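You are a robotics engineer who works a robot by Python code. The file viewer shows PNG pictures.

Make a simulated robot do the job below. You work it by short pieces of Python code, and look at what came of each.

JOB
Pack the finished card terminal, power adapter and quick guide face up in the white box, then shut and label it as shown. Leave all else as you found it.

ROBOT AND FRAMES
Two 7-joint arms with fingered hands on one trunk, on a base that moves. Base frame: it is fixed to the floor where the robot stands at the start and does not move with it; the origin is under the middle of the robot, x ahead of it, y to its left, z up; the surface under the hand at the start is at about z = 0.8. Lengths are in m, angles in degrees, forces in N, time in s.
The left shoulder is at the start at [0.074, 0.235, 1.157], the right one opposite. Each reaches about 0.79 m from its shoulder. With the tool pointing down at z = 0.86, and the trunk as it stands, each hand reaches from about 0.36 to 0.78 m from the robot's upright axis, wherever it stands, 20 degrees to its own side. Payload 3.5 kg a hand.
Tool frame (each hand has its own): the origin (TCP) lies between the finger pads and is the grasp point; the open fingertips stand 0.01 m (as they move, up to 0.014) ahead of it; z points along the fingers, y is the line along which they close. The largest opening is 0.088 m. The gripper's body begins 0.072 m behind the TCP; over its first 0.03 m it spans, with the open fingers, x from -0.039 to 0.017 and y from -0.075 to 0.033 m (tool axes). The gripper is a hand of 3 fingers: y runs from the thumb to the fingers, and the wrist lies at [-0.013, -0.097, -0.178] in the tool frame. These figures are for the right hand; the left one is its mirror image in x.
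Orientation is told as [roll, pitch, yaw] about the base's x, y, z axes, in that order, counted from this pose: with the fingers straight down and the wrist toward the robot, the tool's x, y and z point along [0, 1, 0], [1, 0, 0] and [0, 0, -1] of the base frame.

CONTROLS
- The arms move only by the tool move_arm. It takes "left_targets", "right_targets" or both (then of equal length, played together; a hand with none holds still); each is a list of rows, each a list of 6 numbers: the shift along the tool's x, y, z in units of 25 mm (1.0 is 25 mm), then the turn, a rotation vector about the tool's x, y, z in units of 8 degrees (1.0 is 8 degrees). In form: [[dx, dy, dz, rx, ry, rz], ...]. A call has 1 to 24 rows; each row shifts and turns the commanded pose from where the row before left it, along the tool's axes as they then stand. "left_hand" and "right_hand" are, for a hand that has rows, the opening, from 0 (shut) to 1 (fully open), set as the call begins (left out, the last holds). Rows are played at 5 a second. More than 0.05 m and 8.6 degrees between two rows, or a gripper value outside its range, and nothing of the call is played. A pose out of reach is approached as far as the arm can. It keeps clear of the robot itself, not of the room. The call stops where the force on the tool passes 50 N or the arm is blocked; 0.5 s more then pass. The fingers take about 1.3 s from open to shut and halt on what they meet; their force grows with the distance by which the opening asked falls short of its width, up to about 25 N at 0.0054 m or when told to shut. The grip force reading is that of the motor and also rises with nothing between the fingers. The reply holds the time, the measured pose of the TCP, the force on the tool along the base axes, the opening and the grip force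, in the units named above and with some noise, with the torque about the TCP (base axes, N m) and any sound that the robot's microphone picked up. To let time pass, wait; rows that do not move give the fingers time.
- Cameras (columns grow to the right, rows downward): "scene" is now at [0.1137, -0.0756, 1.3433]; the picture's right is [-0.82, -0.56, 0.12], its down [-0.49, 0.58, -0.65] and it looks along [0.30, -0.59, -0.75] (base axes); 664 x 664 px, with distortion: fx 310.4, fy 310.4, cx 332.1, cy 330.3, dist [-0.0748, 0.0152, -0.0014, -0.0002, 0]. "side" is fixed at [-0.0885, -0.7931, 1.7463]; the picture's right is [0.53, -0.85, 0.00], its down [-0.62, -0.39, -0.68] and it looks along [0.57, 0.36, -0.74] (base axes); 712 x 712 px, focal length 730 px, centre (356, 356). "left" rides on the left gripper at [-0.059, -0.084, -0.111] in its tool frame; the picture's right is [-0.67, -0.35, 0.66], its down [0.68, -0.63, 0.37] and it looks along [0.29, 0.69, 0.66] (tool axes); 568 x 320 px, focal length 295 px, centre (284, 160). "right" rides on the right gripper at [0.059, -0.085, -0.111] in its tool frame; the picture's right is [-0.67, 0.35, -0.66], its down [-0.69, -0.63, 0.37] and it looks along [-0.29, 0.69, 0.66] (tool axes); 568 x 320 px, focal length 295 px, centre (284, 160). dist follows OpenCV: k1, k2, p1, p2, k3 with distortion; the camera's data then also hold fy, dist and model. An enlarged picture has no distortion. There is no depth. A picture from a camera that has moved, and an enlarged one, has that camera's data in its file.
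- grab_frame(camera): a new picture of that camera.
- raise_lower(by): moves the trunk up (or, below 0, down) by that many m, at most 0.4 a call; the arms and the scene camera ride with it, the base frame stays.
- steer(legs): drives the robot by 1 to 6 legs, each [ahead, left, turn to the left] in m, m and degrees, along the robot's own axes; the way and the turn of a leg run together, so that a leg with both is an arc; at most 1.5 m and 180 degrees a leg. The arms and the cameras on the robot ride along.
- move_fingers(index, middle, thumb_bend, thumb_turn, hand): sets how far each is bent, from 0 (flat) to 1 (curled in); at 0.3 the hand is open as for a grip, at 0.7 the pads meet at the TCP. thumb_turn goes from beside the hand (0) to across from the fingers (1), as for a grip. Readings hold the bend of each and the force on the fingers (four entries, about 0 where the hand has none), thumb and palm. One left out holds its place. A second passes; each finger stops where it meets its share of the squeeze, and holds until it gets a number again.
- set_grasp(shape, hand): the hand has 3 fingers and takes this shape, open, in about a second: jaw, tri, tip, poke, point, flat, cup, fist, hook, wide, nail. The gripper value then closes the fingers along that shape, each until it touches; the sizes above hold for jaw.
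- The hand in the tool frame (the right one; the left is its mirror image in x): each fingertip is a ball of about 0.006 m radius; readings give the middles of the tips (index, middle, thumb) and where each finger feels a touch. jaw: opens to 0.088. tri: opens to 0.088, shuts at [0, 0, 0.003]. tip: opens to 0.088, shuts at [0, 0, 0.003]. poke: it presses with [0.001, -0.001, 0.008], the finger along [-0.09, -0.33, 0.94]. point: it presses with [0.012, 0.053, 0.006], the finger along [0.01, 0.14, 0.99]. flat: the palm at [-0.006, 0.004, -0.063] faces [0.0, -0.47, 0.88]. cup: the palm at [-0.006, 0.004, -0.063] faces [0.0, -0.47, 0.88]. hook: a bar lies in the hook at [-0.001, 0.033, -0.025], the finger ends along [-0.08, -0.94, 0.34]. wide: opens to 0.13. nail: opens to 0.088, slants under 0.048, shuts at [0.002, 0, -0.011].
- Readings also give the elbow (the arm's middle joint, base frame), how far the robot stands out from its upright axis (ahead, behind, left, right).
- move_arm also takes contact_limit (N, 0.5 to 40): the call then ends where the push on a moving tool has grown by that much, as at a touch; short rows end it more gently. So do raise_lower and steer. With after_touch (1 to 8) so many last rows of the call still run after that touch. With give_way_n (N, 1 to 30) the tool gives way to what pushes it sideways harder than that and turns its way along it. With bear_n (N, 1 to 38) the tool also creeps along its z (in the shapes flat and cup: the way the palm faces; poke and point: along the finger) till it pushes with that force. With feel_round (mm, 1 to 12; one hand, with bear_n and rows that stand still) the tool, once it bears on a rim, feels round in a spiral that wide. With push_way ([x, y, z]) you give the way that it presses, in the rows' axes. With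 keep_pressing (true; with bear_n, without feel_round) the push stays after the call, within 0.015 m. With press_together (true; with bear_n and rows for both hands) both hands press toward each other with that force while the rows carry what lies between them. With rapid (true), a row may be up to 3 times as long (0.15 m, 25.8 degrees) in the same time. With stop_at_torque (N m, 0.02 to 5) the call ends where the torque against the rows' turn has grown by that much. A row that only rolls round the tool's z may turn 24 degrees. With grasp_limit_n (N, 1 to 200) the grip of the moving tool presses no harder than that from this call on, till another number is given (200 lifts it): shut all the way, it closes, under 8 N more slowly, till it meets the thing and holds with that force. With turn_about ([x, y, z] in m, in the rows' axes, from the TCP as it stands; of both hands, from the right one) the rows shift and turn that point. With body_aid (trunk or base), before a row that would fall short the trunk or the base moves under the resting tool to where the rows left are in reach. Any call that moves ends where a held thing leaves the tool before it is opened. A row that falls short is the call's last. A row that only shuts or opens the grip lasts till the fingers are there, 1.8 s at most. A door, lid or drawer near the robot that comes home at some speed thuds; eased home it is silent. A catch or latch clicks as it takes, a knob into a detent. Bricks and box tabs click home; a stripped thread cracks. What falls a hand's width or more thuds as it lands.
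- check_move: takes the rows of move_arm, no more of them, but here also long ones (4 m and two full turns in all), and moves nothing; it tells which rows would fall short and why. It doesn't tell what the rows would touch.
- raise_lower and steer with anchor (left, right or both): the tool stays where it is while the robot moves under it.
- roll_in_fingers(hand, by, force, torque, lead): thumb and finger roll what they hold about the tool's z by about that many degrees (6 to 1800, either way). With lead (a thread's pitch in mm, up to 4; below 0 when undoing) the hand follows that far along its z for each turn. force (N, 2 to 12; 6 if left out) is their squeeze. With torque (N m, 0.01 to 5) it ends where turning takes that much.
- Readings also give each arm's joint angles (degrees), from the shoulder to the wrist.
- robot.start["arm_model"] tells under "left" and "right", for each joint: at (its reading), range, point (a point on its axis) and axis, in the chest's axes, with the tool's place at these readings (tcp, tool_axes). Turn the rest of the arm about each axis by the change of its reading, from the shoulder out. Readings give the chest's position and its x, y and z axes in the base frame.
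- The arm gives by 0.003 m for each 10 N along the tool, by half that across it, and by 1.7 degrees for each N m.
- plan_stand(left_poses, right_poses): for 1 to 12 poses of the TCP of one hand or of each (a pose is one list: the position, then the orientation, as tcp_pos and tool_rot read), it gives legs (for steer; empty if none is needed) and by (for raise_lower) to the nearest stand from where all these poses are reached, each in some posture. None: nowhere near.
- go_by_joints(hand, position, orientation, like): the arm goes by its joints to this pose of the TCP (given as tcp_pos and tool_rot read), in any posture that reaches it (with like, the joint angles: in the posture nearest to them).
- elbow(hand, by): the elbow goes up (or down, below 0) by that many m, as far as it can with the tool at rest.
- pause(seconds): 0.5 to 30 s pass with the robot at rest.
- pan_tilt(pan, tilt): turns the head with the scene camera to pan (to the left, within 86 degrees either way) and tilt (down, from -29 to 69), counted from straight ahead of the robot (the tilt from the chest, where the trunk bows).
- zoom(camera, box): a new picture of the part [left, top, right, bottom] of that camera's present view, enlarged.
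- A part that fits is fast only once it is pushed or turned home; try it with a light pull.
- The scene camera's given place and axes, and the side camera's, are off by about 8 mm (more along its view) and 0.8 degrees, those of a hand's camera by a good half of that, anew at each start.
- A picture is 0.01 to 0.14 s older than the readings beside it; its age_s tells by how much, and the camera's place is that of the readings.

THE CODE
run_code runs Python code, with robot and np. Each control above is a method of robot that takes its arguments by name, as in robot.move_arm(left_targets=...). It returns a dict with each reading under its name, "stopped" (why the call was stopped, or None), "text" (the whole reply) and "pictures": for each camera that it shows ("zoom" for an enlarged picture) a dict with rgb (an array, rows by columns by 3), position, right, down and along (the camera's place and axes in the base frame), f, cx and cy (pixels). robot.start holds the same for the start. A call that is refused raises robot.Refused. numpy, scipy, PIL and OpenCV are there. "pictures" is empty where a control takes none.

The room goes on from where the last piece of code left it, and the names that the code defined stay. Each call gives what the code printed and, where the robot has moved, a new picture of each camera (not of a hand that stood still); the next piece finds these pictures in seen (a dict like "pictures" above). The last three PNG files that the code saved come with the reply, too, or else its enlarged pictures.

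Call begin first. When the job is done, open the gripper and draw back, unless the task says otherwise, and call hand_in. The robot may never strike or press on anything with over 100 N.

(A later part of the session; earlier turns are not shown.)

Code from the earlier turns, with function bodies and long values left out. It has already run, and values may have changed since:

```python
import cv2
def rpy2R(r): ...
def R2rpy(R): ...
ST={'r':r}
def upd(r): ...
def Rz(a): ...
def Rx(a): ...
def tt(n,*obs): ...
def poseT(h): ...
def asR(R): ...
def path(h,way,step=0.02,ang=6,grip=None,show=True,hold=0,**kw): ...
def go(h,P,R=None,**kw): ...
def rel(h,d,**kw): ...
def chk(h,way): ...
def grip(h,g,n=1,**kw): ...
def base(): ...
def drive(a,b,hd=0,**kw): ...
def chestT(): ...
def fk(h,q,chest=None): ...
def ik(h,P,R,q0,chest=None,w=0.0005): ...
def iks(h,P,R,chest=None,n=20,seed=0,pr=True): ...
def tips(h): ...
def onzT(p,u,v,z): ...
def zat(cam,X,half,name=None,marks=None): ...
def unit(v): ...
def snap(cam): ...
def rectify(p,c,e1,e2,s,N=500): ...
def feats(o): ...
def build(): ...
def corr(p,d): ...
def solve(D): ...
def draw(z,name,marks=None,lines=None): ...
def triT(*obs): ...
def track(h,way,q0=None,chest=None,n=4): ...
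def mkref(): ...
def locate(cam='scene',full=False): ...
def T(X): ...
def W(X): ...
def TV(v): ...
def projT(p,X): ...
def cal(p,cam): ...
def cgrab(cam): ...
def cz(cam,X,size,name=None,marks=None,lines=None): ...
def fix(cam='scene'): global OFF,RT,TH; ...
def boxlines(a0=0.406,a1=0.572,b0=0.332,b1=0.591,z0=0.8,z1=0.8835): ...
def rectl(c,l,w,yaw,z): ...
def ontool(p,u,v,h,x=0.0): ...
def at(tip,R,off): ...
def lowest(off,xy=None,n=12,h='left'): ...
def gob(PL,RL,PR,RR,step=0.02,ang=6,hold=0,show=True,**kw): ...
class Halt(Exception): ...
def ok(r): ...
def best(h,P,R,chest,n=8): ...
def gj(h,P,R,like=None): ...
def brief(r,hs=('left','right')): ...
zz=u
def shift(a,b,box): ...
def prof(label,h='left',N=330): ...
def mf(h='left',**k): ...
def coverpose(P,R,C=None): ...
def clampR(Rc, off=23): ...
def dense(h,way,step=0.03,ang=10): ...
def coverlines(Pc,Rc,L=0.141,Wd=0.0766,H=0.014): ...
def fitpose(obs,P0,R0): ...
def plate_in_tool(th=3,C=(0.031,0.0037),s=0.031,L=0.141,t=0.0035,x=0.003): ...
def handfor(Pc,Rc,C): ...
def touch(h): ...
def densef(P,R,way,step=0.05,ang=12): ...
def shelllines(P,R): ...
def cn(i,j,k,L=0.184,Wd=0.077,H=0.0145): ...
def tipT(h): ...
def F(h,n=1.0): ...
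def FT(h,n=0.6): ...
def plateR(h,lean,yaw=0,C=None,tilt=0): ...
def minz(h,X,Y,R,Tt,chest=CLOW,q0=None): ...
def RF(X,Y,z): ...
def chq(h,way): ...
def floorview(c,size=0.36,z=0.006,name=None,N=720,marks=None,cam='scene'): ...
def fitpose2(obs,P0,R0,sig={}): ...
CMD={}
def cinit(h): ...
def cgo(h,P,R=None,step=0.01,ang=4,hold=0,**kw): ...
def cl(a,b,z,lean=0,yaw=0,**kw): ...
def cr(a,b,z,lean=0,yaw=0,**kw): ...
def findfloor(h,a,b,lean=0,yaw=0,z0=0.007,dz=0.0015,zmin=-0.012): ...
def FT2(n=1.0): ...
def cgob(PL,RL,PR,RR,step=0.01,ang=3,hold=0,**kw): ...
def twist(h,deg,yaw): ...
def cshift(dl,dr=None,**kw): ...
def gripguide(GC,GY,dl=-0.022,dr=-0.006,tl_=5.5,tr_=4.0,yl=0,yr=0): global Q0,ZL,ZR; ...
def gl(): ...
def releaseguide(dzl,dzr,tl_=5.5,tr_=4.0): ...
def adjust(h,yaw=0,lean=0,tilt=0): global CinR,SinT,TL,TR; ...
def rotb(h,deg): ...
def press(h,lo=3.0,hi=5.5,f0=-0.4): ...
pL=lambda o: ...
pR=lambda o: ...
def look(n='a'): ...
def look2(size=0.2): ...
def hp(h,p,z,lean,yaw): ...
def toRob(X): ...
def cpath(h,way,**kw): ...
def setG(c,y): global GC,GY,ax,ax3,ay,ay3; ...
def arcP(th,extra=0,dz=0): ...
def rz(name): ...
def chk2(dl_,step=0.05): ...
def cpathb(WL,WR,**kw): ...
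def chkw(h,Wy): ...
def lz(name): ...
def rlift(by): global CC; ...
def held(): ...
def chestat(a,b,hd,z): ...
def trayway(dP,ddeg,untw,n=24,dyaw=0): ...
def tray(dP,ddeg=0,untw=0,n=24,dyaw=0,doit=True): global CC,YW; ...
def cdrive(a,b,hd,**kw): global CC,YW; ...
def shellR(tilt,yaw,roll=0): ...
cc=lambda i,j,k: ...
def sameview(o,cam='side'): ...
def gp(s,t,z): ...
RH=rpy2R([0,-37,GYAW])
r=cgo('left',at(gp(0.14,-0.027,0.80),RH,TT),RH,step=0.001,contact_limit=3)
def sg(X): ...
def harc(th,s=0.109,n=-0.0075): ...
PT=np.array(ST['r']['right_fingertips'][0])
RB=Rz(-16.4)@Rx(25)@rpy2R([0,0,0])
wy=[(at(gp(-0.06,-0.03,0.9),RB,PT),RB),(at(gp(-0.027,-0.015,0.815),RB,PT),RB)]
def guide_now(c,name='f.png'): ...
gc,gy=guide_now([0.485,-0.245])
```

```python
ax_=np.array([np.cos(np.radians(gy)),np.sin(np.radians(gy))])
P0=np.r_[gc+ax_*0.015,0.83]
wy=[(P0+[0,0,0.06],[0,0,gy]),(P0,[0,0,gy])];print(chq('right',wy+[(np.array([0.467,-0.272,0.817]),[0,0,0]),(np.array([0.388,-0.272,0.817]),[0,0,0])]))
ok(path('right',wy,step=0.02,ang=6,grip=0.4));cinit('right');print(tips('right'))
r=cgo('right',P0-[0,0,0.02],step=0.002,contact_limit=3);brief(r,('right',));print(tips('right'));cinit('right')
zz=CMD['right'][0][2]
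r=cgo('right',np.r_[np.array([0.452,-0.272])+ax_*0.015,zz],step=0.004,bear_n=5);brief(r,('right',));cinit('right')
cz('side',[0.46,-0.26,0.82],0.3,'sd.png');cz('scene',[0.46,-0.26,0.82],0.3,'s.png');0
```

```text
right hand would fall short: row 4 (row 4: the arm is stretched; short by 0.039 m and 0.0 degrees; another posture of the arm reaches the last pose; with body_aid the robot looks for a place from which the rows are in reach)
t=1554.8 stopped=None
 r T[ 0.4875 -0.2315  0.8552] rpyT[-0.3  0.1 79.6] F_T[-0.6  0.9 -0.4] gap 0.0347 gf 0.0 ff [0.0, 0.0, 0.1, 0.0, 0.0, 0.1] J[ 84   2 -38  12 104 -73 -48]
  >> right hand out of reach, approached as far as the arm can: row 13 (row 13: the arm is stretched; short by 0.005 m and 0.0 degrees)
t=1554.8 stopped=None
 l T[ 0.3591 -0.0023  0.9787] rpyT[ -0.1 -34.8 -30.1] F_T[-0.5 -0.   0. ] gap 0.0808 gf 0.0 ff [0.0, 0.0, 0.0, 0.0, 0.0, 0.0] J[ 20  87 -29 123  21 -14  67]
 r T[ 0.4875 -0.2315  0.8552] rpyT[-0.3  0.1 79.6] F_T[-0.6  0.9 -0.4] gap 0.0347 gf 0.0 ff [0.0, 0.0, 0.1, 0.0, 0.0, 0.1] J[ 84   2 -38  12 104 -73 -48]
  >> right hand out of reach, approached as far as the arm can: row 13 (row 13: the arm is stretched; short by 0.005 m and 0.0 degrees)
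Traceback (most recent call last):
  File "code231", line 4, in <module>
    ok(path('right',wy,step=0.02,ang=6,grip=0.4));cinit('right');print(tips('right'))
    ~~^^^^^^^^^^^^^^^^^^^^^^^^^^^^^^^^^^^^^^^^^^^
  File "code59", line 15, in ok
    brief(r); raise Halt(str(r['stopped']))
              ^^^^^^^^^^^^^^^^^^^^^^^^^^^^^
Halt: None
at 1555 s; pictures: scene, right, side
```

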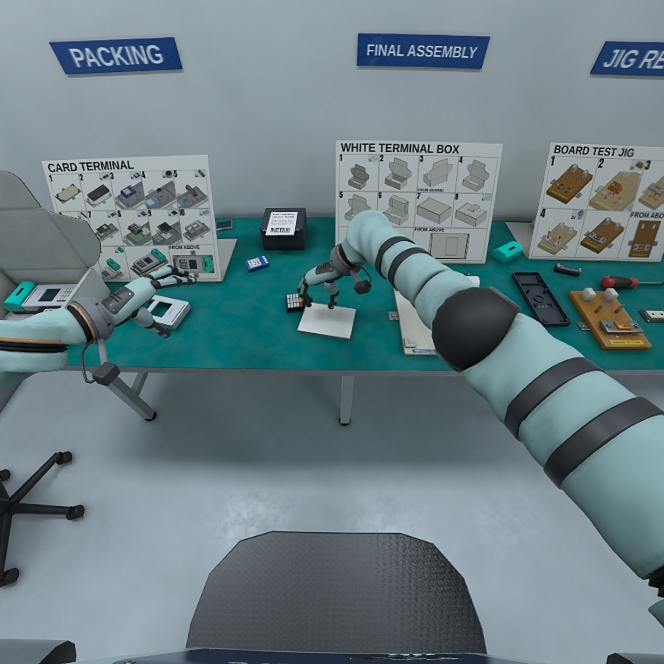

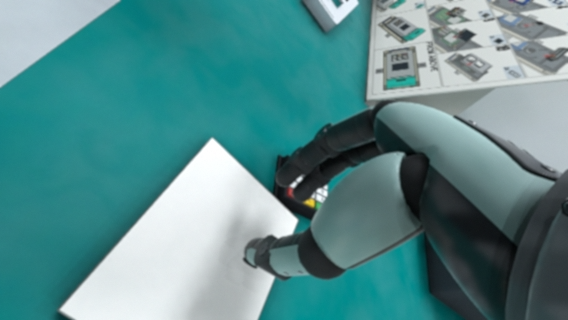

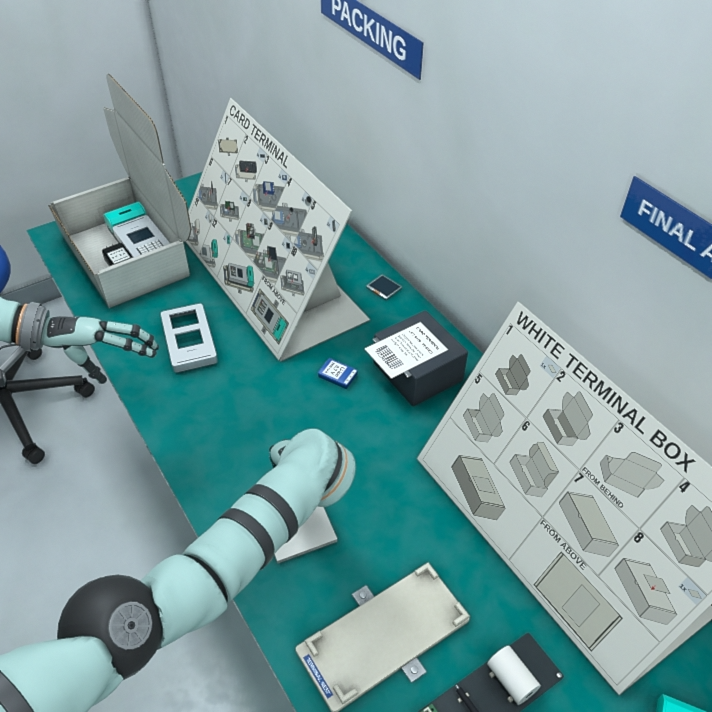

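```python
def need(h,way):
    t=chq(h,way)
    if not t.startswith('every'): raise Halt(t)
cinit('right');ok(cgo('right',CMD['right'][0]+[-0.07,-0.04,0.03],step=0.02))
drive(-0.065,-0.23,base()[1]);fix()
wy=[(P0+[0,0,0.04],[0,0,gy]),(P0,[0,0,gy])]
need('right',wy+[(P0-[0,0,0.018],[0,0,gy]),(np.array([0.467,-0.272,0.815]),[0,0,0]),(np.array([0.388,-0.272,0.815]),[0,0,0])])
ok(path('right',wy,step=0.02,ang=6));cinit('right');print(tips('right'))
r=cgo('right',P0-[0,0,0.02],step=0.002,contact_limit=3);brief(r,('right',));print(tips('right'));cinit('right')
zz=CMD['right'][0][2]
r=cgo('right',np.r_[np.array([0.452,-0.272])+ax_*0.015,zz],step=0.004,bear_n=5);brief(r,('right',));cinit('right')
cz('right',[0.45,-0.27,0.81],0.15,'r.png');cz('scene',[0.46,-0.26,0.82],0.3,'s.png');0
```

```text
base (array([-0.0655, -0.2332]), np.float64(0.39673105500417805)) [0.599, 0.264, 0.603, 0.372]
t=1560.0 stopped=None
 l T[0.4288 0.0424 0.9783] rpyT[ -0.2 -35.1 -29.8] F_T[0.1 0.2 0.4] gap 0.0808 gf 0.1 ff [0.1, 0.0, 0.1, 0.0, 0.0, 0.0] J[ 20  87 -28 123  21 -14  68]
 r T[ 0.4869 -0.2283  0.8865] rpyT[-0.3  0.2 79.7] F_T[-0.4  0.   0.1] gap 0.0347 gf 0.0 ff [0.1, 0.1, 0.1, 0.0, 0.1, 0.1] J[ 67  27 -49  73 102 -77 -12]
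world->odo shift [-0.0006 -0.0005  0.0002] turn -0.01 n [367, 655] rms 0.18
t=1562.9 stopped=None
 r T[ 0.4912 -0.2335  0.8298] rpyT[ 0.1  0.  79.8] F_T[0.1 0.  0. ] gap 0.0347 gf 0.0 ff [0.0, 0.0, 0.0, 0.1, 0.0, 0.0] J[ 63  24 -49  66  99 -72 -21]
[[ 0.4905 -0.2099  0.827 ]
 [ 0.5043 -0.2113  0.8261]
 [ 0.4871 -0.2577  0.8272]]
t=1565.4 stopped=stopped in row 9 (right hand): the force on the tool changed by as much as was asked; the commanded pose now lies on the row's line, as far along as the tool got
 r T[ 0.4861 -0.2321  0.8191] rpyT[ 0.   0.  79.8] F_T[ 0.4 -0.  -0.3] gap 0.0361 gf 0.0 ff [0.0, 0.0, 0.0, 0.0, 0.0, 0.0] J[ 61  23 -49  66  98 -71 -22]
[[ 0.4854 -0.2085  0.8163]
 [ 0.4993 -0.21    0.8154]
 [ 0.4817 -0.2559  0.8173]]
t=1568.1 stopped=None
 r T[ 0.4558 -0.2571  0.8185] rpyT[ 0.1 -0.1 79.8] F_T[ 0.8 -0.2  2.9] gap 0.0360 gf 0.1 ff [1.3, 0.0, 0.0, 0.0, 2.1, 0.1] J[ 56  30 -50  78  96 -71 -17]
at 1569 s; pictures: scene, right, left, side, r.png, s.png
```

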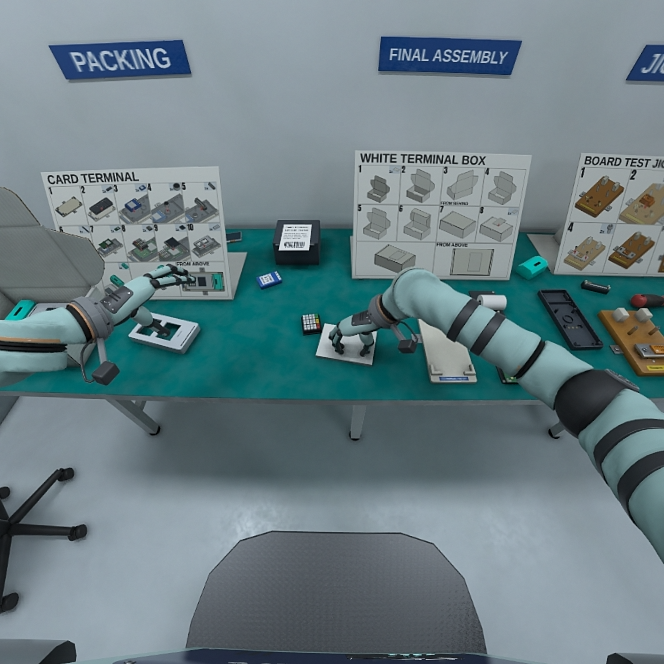

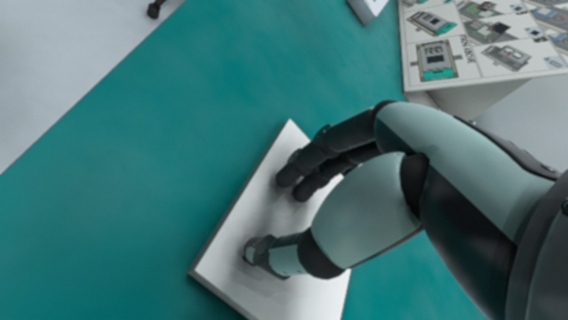

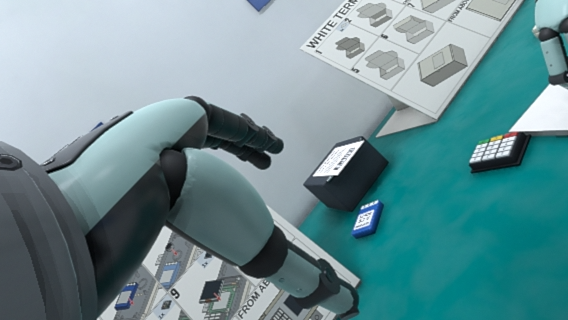

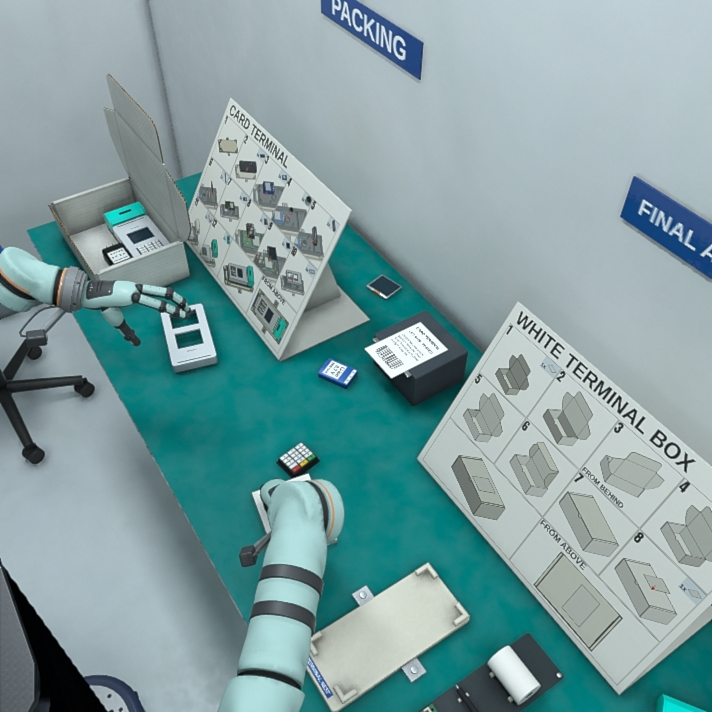

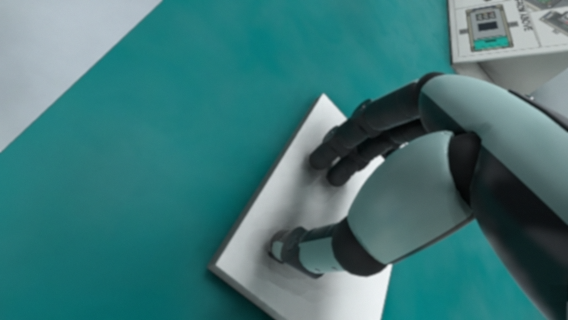

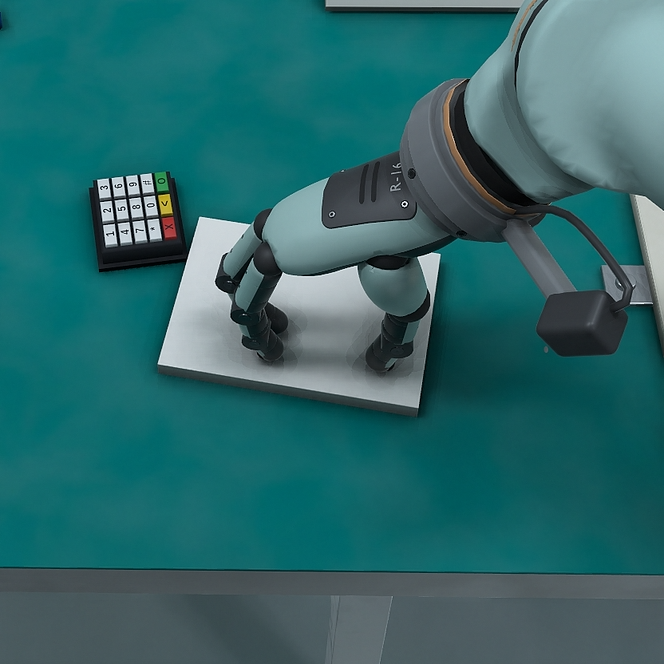

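```python
ok(cgo('right',CMD['right'][0]+[0,0,0.06],step=0.015))
upd(robot.set_grasp(shape='wide',hand='right'))
ok(go('right',np.array([0.42,-0.36,0.92]),[0,0,10],step=0.02,ang=7))
gc,gy=guide_now([0.485,-0.245]);ax_=np.array([np.cos(np.radians(gy)),np.sin(np.radians(gy))])
P0=np.r_[gc-ax_*0.018,0.82];yw=gy-90
need('right',[(P0,[0,0,yw]),(P0-[0,0,0.015],[0,0,yw]),(np.array([0.47,-0.28,0.807]),[0,0,40]),(np.array([0.47,-0.272,0.807]),[0,0,90]),(np.array([0.39,-0.272,0.807]),[0,0,90])])
ok(path('right',[(P0+[0,0,0.04],[0,0,yw]),(P0,[0,0,yw])],step=0.015,grip=0.82));cinit('right')
r=cgo('right',P0-[0,0,0.02],step=0.001,contact_limit=4);brief(r,('right',));print(tips('right'));cinit('right')
cz('right',np.r_[gc,0.805],0.15,'r.png');cz('scene',np.r_[gc,0.82],0.24,'s.png');0
```

```text
t=1575.9 stopped=None
 r T[ 0.4198 -0.3603  0.9195] rpyT[-0.1 -0.3  9.9] F_T[ 0.  -0.3  0.3] gap 0.1292 gf 0.1 ff [0.0, 0.0, 0.1, 0.1, 0.1, 0.1] J[  54   51  -49  121   69 -100   92]
centre [ 0.4854 -0.2474] size 0.1206 0.0906 long axis 79.8
t=1579.8 stopped=None
 r T[ 0.4794 -0.263   0.8203] rpyT[ 0.   0.2 -9.8] F_T[-0.5 -0.4  1.1] gap 0.1057 gf 0.1 ff [0.0, 0.1, 0.1, 0.0, 0.1, 0.1] J[  59   24  -60   88   52 -102  110]
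t=1584.4 stopped=stopped in row 20 (right hand): the force on the tool changed by as much as was asked; the commanded pose now lies on the row's line, as far along as the tool got
 r T[ 0.4844 -0.2664  0.8041] rpyT[ 0.1 -0.1 -9.8] F_T[-0.9  0.6  1.5] gap 0.1063 gf 0.0 ff [0.0, 1.7, 0.0, 0.0, 0.0, 0.1] J[ 59  23 -61  85  49 -98 109]
[[ 0.5428 -0.2716  0.8074]
 [ 0.5422 -0.2849  0.8066]
 [ 0.4267 -0.257   0.8078]]
at 1585 s; pictures: scene, right, side, f.png, r.png, s.png
```

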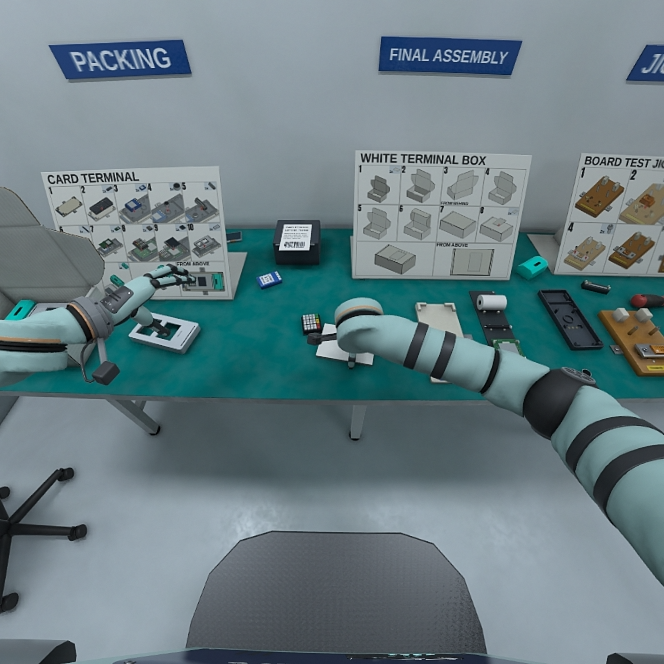

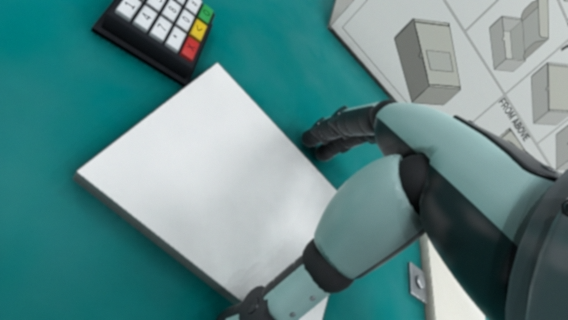

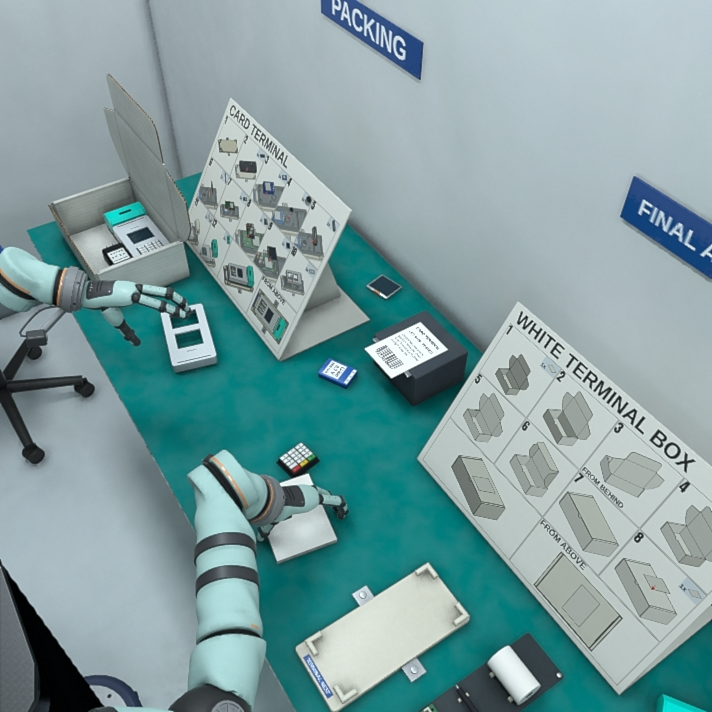

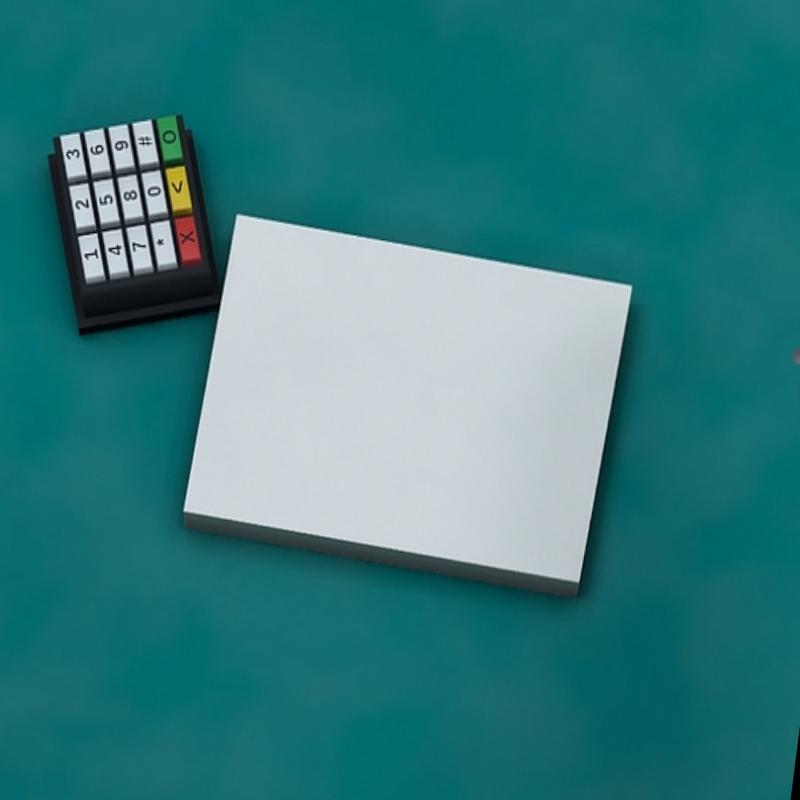

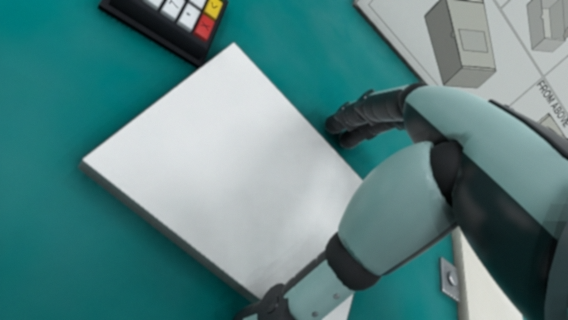

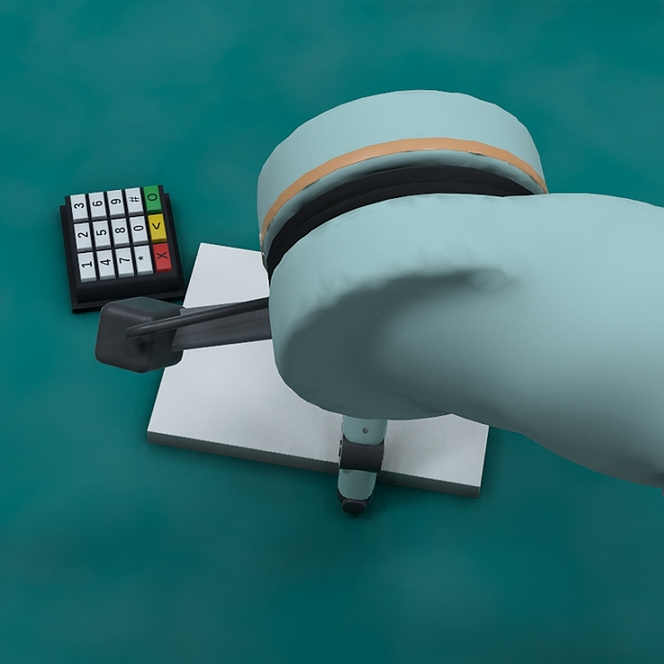

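```python
ok(cgo('right',CMD['right'][0]+[0,0,0.0035]))
grip('right',0.6,n=2,grasp_limit_n=4);upd(robot.pause(seconds=1));brief(ST['r'],('right',));print(tips('right'),ST['r'].get('right_touch'))
zz=CMD['right'][0][2]
ok(cgo('right',np.array([0.462,-0.28,zz]),step=0.004));brief(ST['r'],('right',))
ok(cgo('right',np.array([0.465,-0.275,zz]),rpy2R([0,0,40]),step=0.004,ang=2.5));brief(ST['r'],('right',));print(tips('right'))
cz('scene',[0.46,-0.27,0.82],0.26,'s.png');0
```

```text
t=1588.9 stopped=None
 r T[ 0.4842 -0.2663  0.8093] rpyT[ 0.  -0.2 -9.8] F_T[-0.2  0.2  3.8] gap 0.1012 gf 3.8 ff [0.0, 2.9, 0.1, 0.1, 0.1, 0.0] J[ 59  23 -60  86  50 -99 109]
t=1590.0 stopped=None
 r T[ 0.4847 -0.2652  0.8091] rpyT[ 0.  -0.2 -9.8] F_T[0.5 0.3 5.4] gap 0.0895 gf 3.8 ff [2.0, 2.9, 0.1, 0.0, 2.9, 0.0] J[ 59  23 -60  86  50 -99 109]
[[ 0.5307 -0.2675  0.8067]
 [ 0.5322 -0.2834  0.8064]
 [ 0.4318 -0.2558  0.8096]] [[0.0054, 0.0409, 0.0011], [-0.0074, 0.0522, 0.0095], [-0.0002, -0.0491, 0.0018]]
t=1591.9 stopped=None
 r T[ 0.4633 -0.2792  0.8095] rpyT[ 0.1 -0.2 -9.8] F_T[1.3 0.2 2.6] gap 0.0903 gf 4.5 ff [2.9, 2.5, 0.1, 0.1, 2.5, 0.0] J[  56   26  -60   93   50 -103  112]
t=1596.4 stopped=None
 r T[ 0.466  -0.2738  0.8095] rpyT[ 0.2  0.2 39.3] F_T[ 0.1 -0.9  3.9] gap 0.0878 gf 3.6 ff [2.9, 3.4, 0.0, 0.1, 3.3, 0.0] J[ 61  39 -67  92  62 -58  48]
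[[ 0.4965 -0.2406  0.8055]
 [ 0.5075 -0.2515  0.8057]
 [ 0.4255 -0.3096  0.8111]]
at 1597 s; pictures: scene, right, side, s.png
```

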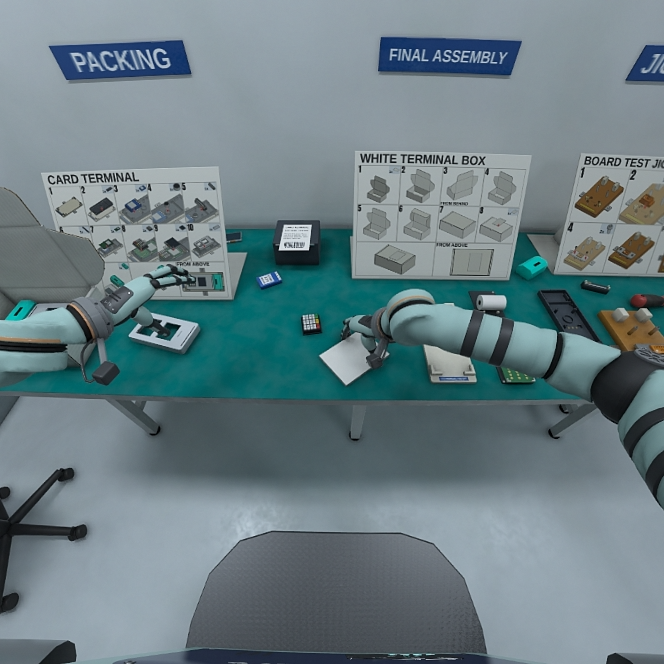

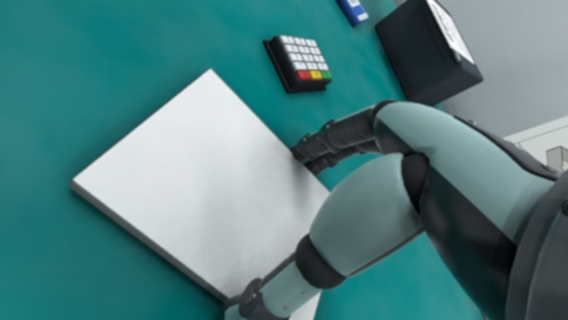

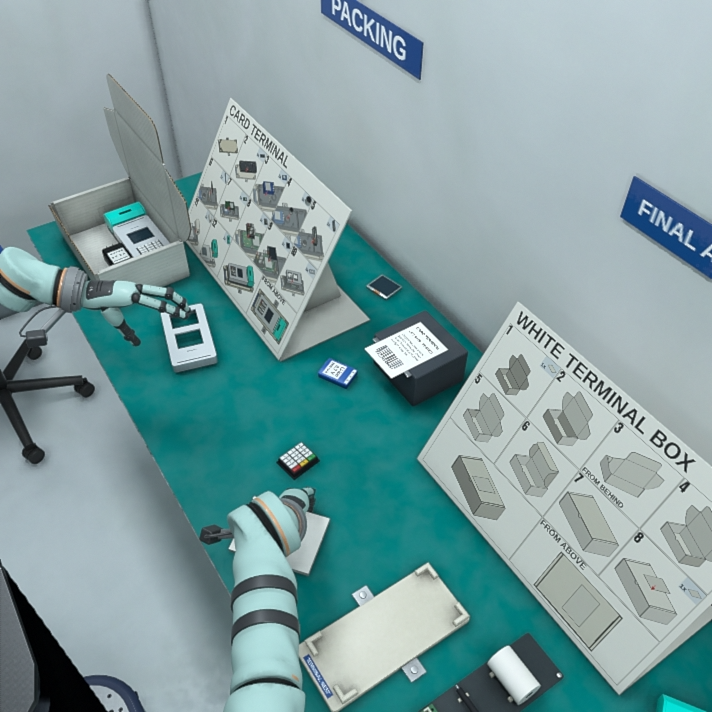

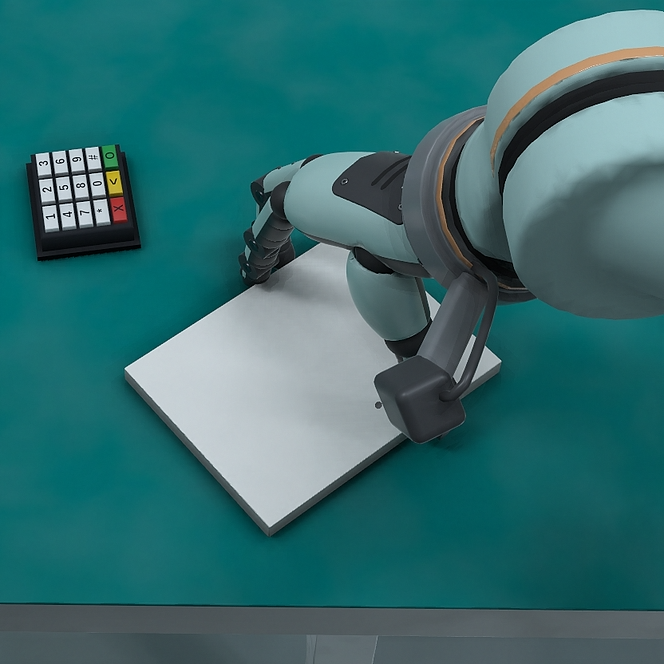

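```python
ok(cgo('right',np.array([0.465,-0.275,zz-0.0015]),rpy2R([0,-2.3,40]),step=0.004,ang=1));print(tips('right'))
ok(cgo('right',np.array([0.465,-0.272,zz-0.0015]),rpy2R([0,-2.3,90]),step=0.004,ang=2.5));brief(ST['r'],('right',));print(tips('right'))
im,toT,toP=floorview([0.42,-0.272],size=0.24,z=0.806,name='f.png',N=800)
```

```text
[[ 0.4981 -0.2405  0.8074]
 [ 0.5073 -0.2506  0.8075]
 [ 0.4242 -0.308   0.8082]]
t=1604.2 stopped=None
 r T[ 0.4645 -0.2723  0.8074] rpyT[ 0.4 -2.5 89.5] F_T[-0.3 -0.3  3.8] gap 0.0878 gf 3.9 ff [3.6, 2.7, 0.0, 0.0, 4.3, 0.0] J[ 65  34 -64  69 118 -63 -40]
[[ 0.4601 -0.2274  0.8062]
 [ 0.4738 -0.2259  0.8068]
 [ 0.4642 -0.3265  0.8064]]
at 1604 s; pictures: scene, right, side, f.png
```

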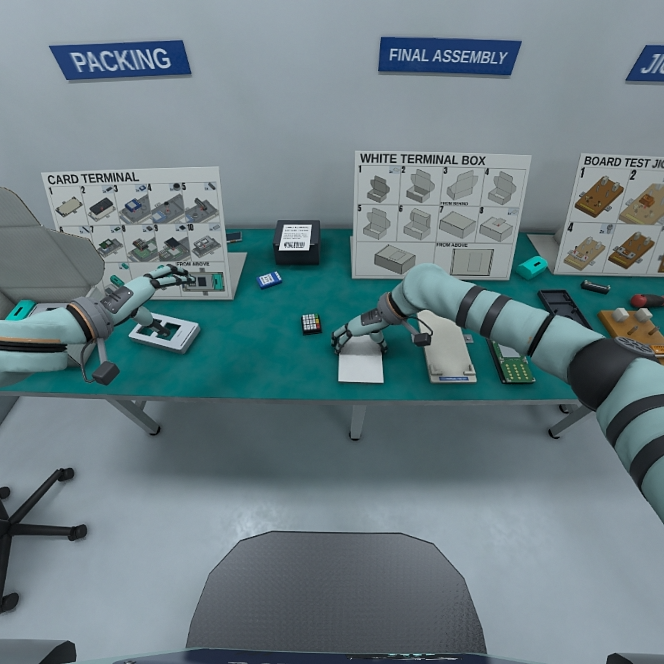

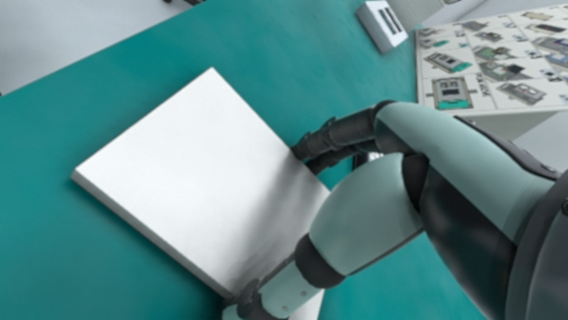

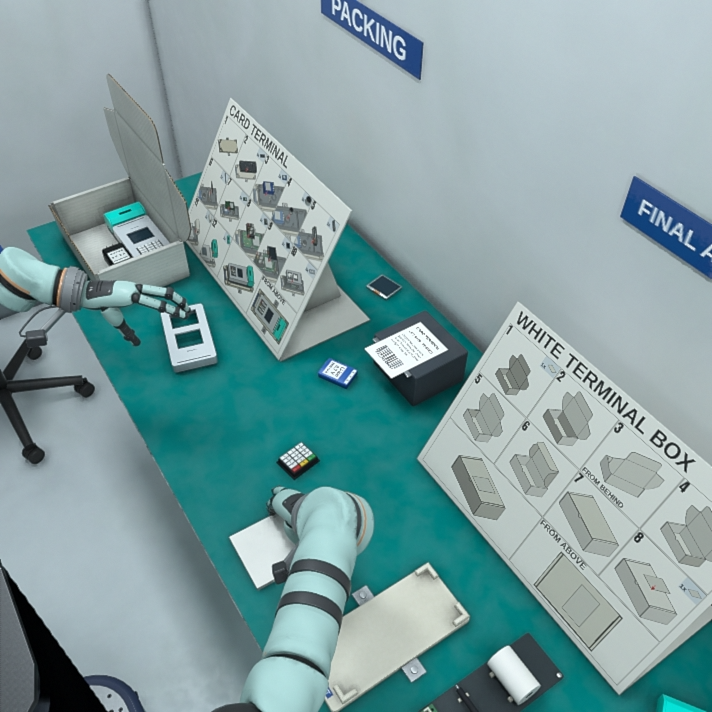

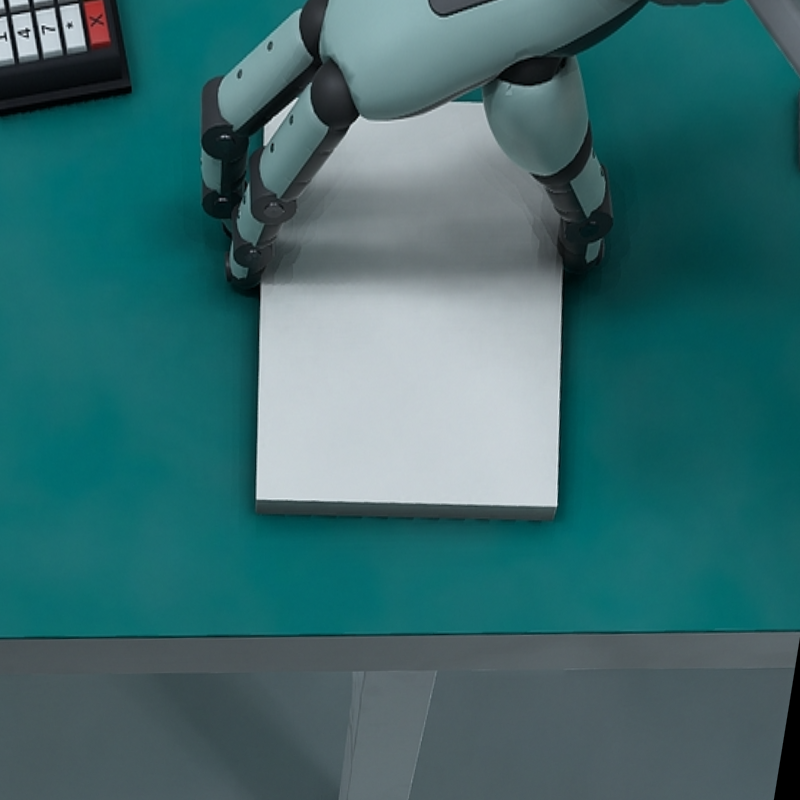

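```python
ok(cgo('right',CMD['right'][0]+[-0.06,0,0],step=0.004))
im,toT,toP=floorview([0.40,-0.272],size=0.24,z=0.806,name='f0.png',N=800)
ok(cgo('right',CMD['right'][0]+[-0.014,0,0],step=0.002))
ok(cgo('right',CMD['right'][0]+[0,0,0.001]))
grip('right',0.85,n=4);ok(cgo('right',CMD['right'][0]+[0,0,0.1],step=0.01))
ok(go('right',np.array([0.40,-0.45,1.0]),[0,0,20],step=0.02,ang=7))
gc,gy=guide_now([0.38,-0.272])
```

```text
t=1615.0 stopped=None
 r T[ 0.3909 -0.2732  0.8085] rpyT[ 0.5 -2.5 89.7] F_T[-0.4  0.  -0.3] gap 0.1114 gf 0.0 ff [0.0, 0.0, 0.0, 0.0, 0.0, 0.0] J[ 61  43 -69  92 107 -54 -27]
t=1620.9 stopped=None
 r T[ 0.4015 -0.4507  0.9973] rpyT[ 0.   0.  19.9] F_T[-0.2 -1.3 -0.2] gap 0.1114 gf 0.1 ff [0.0, 0.0, 0.0, 0.0, 0.0, 0.0] J[ 74  85 -65 128  84 -67  69]
centre [ 0.3755 -0.276 ] size 0.1208 0.0906 long axis 179.1
at 1621 s; pictures: scene, right, side, f0.png, f.png
```

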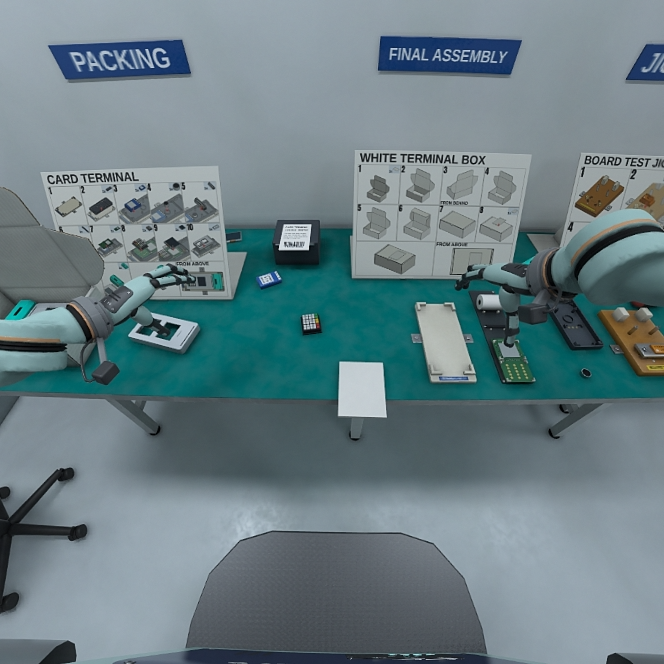

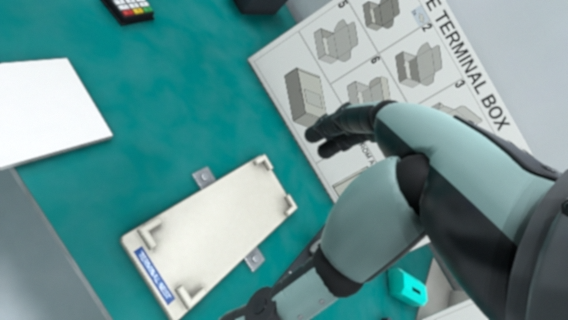

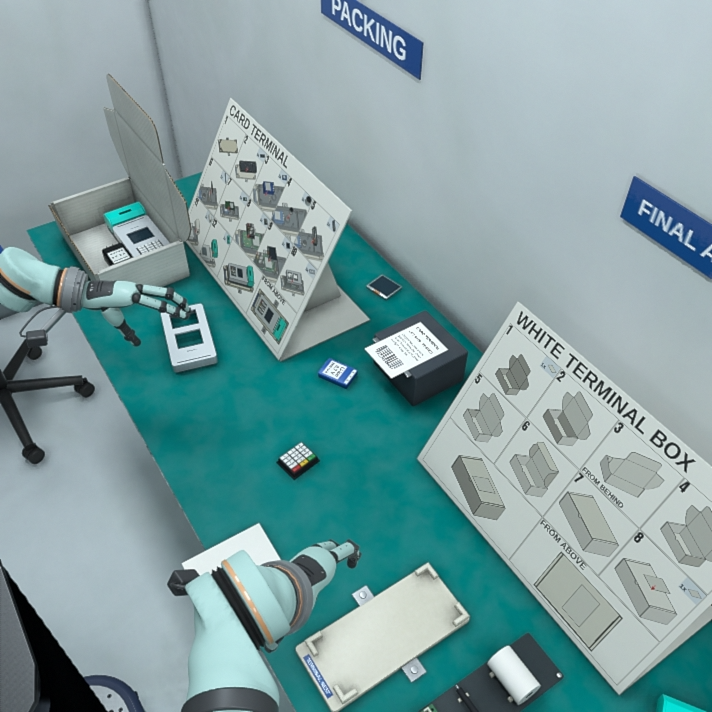

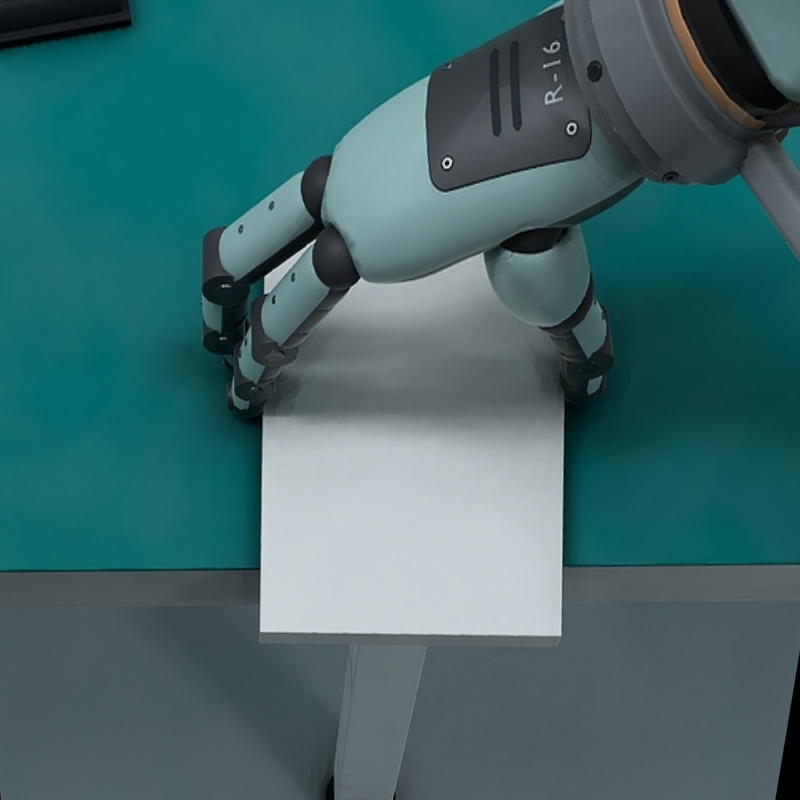

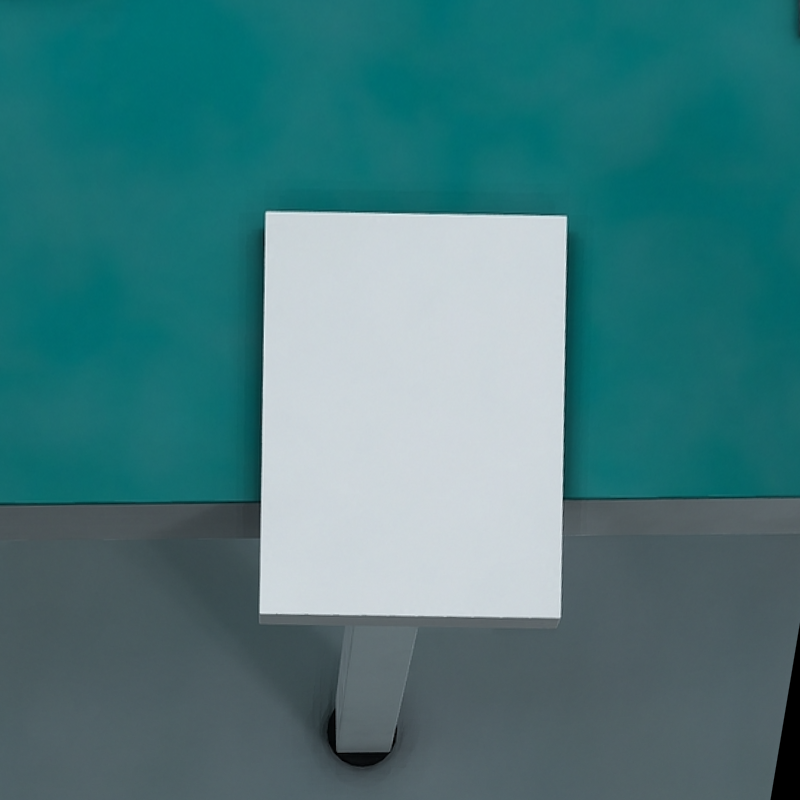

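```python
drive(-0.185,-0.47,0);fix()
wy=[(np.array([0.27,-0.25,0.93]),[0,-55,-10]),(np.array([0.255,-0.276,0.85]),[0,-75,0]),(np.array([0.27,-0.276,0.805]),[0,-83,0])]
need('left',wy+[(np.array([0.335,-0.276,0.803]),[0,-83,0])]);track('left',dense('left',wy,0.05,15))
ok(path('left',wy,step=0.015,ang=4,grip=0.45));cinit('left')
gc,gy=guide_now([0.38,-0.272]);print(tips('left'))
```

```text
base (array([-0.1899, -0.4757]), np.float64(0.2018439031115946)) [0.546, 0.258, 0.601, 0.569]
t=1625.7 stopped=None
 l T[ 0.3037 -0.201   0.9776] rpyT[ -0.1 -35.1 -29.7] F_T[ 0.4  0.3 -0.1] gap 0.0808 gf 0.1 ff [0.0, 0.1, 0.0, 0.0, 0.0, 0.0] J[ 20  87 -28 123  21 -14  67]
 r T[ 0.2759 -0.6958  0.9976] rpyT[ 0.2  0.  19.9] F_T[-0.5 -0.4 -0.4] gap 0.1114 gf 0.0 ff [0.0, 0.0, 0.1, 0.1, 0.0, 0.0] J[ 74  85 -65 128  84 -67  69]
world->odo shift [0.0007 0.0022 0.0002] turn -0.01 n [406, 711] rms 0.16
[ 0.287 -0.227  0.954] [  5  63 -18 129  -1 -30  73] err 0.000 margin 15 elbow [-0.1175  0.029   1.0137]
[ 0.27 -0.25  0.93] [ -1  45 -22 129 -35 -36  88] err 0.000 margin 15 elbow [-0.1546 -0.0292  0.9374]
[ 0.262 -0.263  0.89 ] [ -3  37 -30 118 -77 -41 120] err 0.000 margin 26 elbow [-0.1701 -0.0666  0.9088]
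[ 0.255 -0.276  0.85 ] [  -2   29  -35  103 -100  -58  145] err 0.000 margin 27 elbow [-0.167  -0.1058  0.8863]
[ 0.27  -0.276  0.805] [   5   23  -37   81 -109  -74  167] err 0.000 margin 5 elbow [-0.1311 -0.1342  0.874 ]
t=1633.8 stopped=None
 l T[ 0.2698 -0.2753  0.8075] rpyT[  1.  -83.1  -1. ] F_T[ 0.8 -0.4  0.2] gap 0.0394 gf 0.0 ff [0.0, 0.0, 0.0, 0.1, 0.1, 0.1] J[ -2  11 -20  81  10  63 -38]
centre [ 0.3753 -0.2765] size 0.1206 0.0906 long axis 179.2
[[ 0.2757 -0.2812  0.8336]
 [ 0.277  -0.2659  0.833 ]
 [ 0.2686 -0.2755  0.7814]]
at 1634 s; pictures: scene, right, left, side, f.png
```

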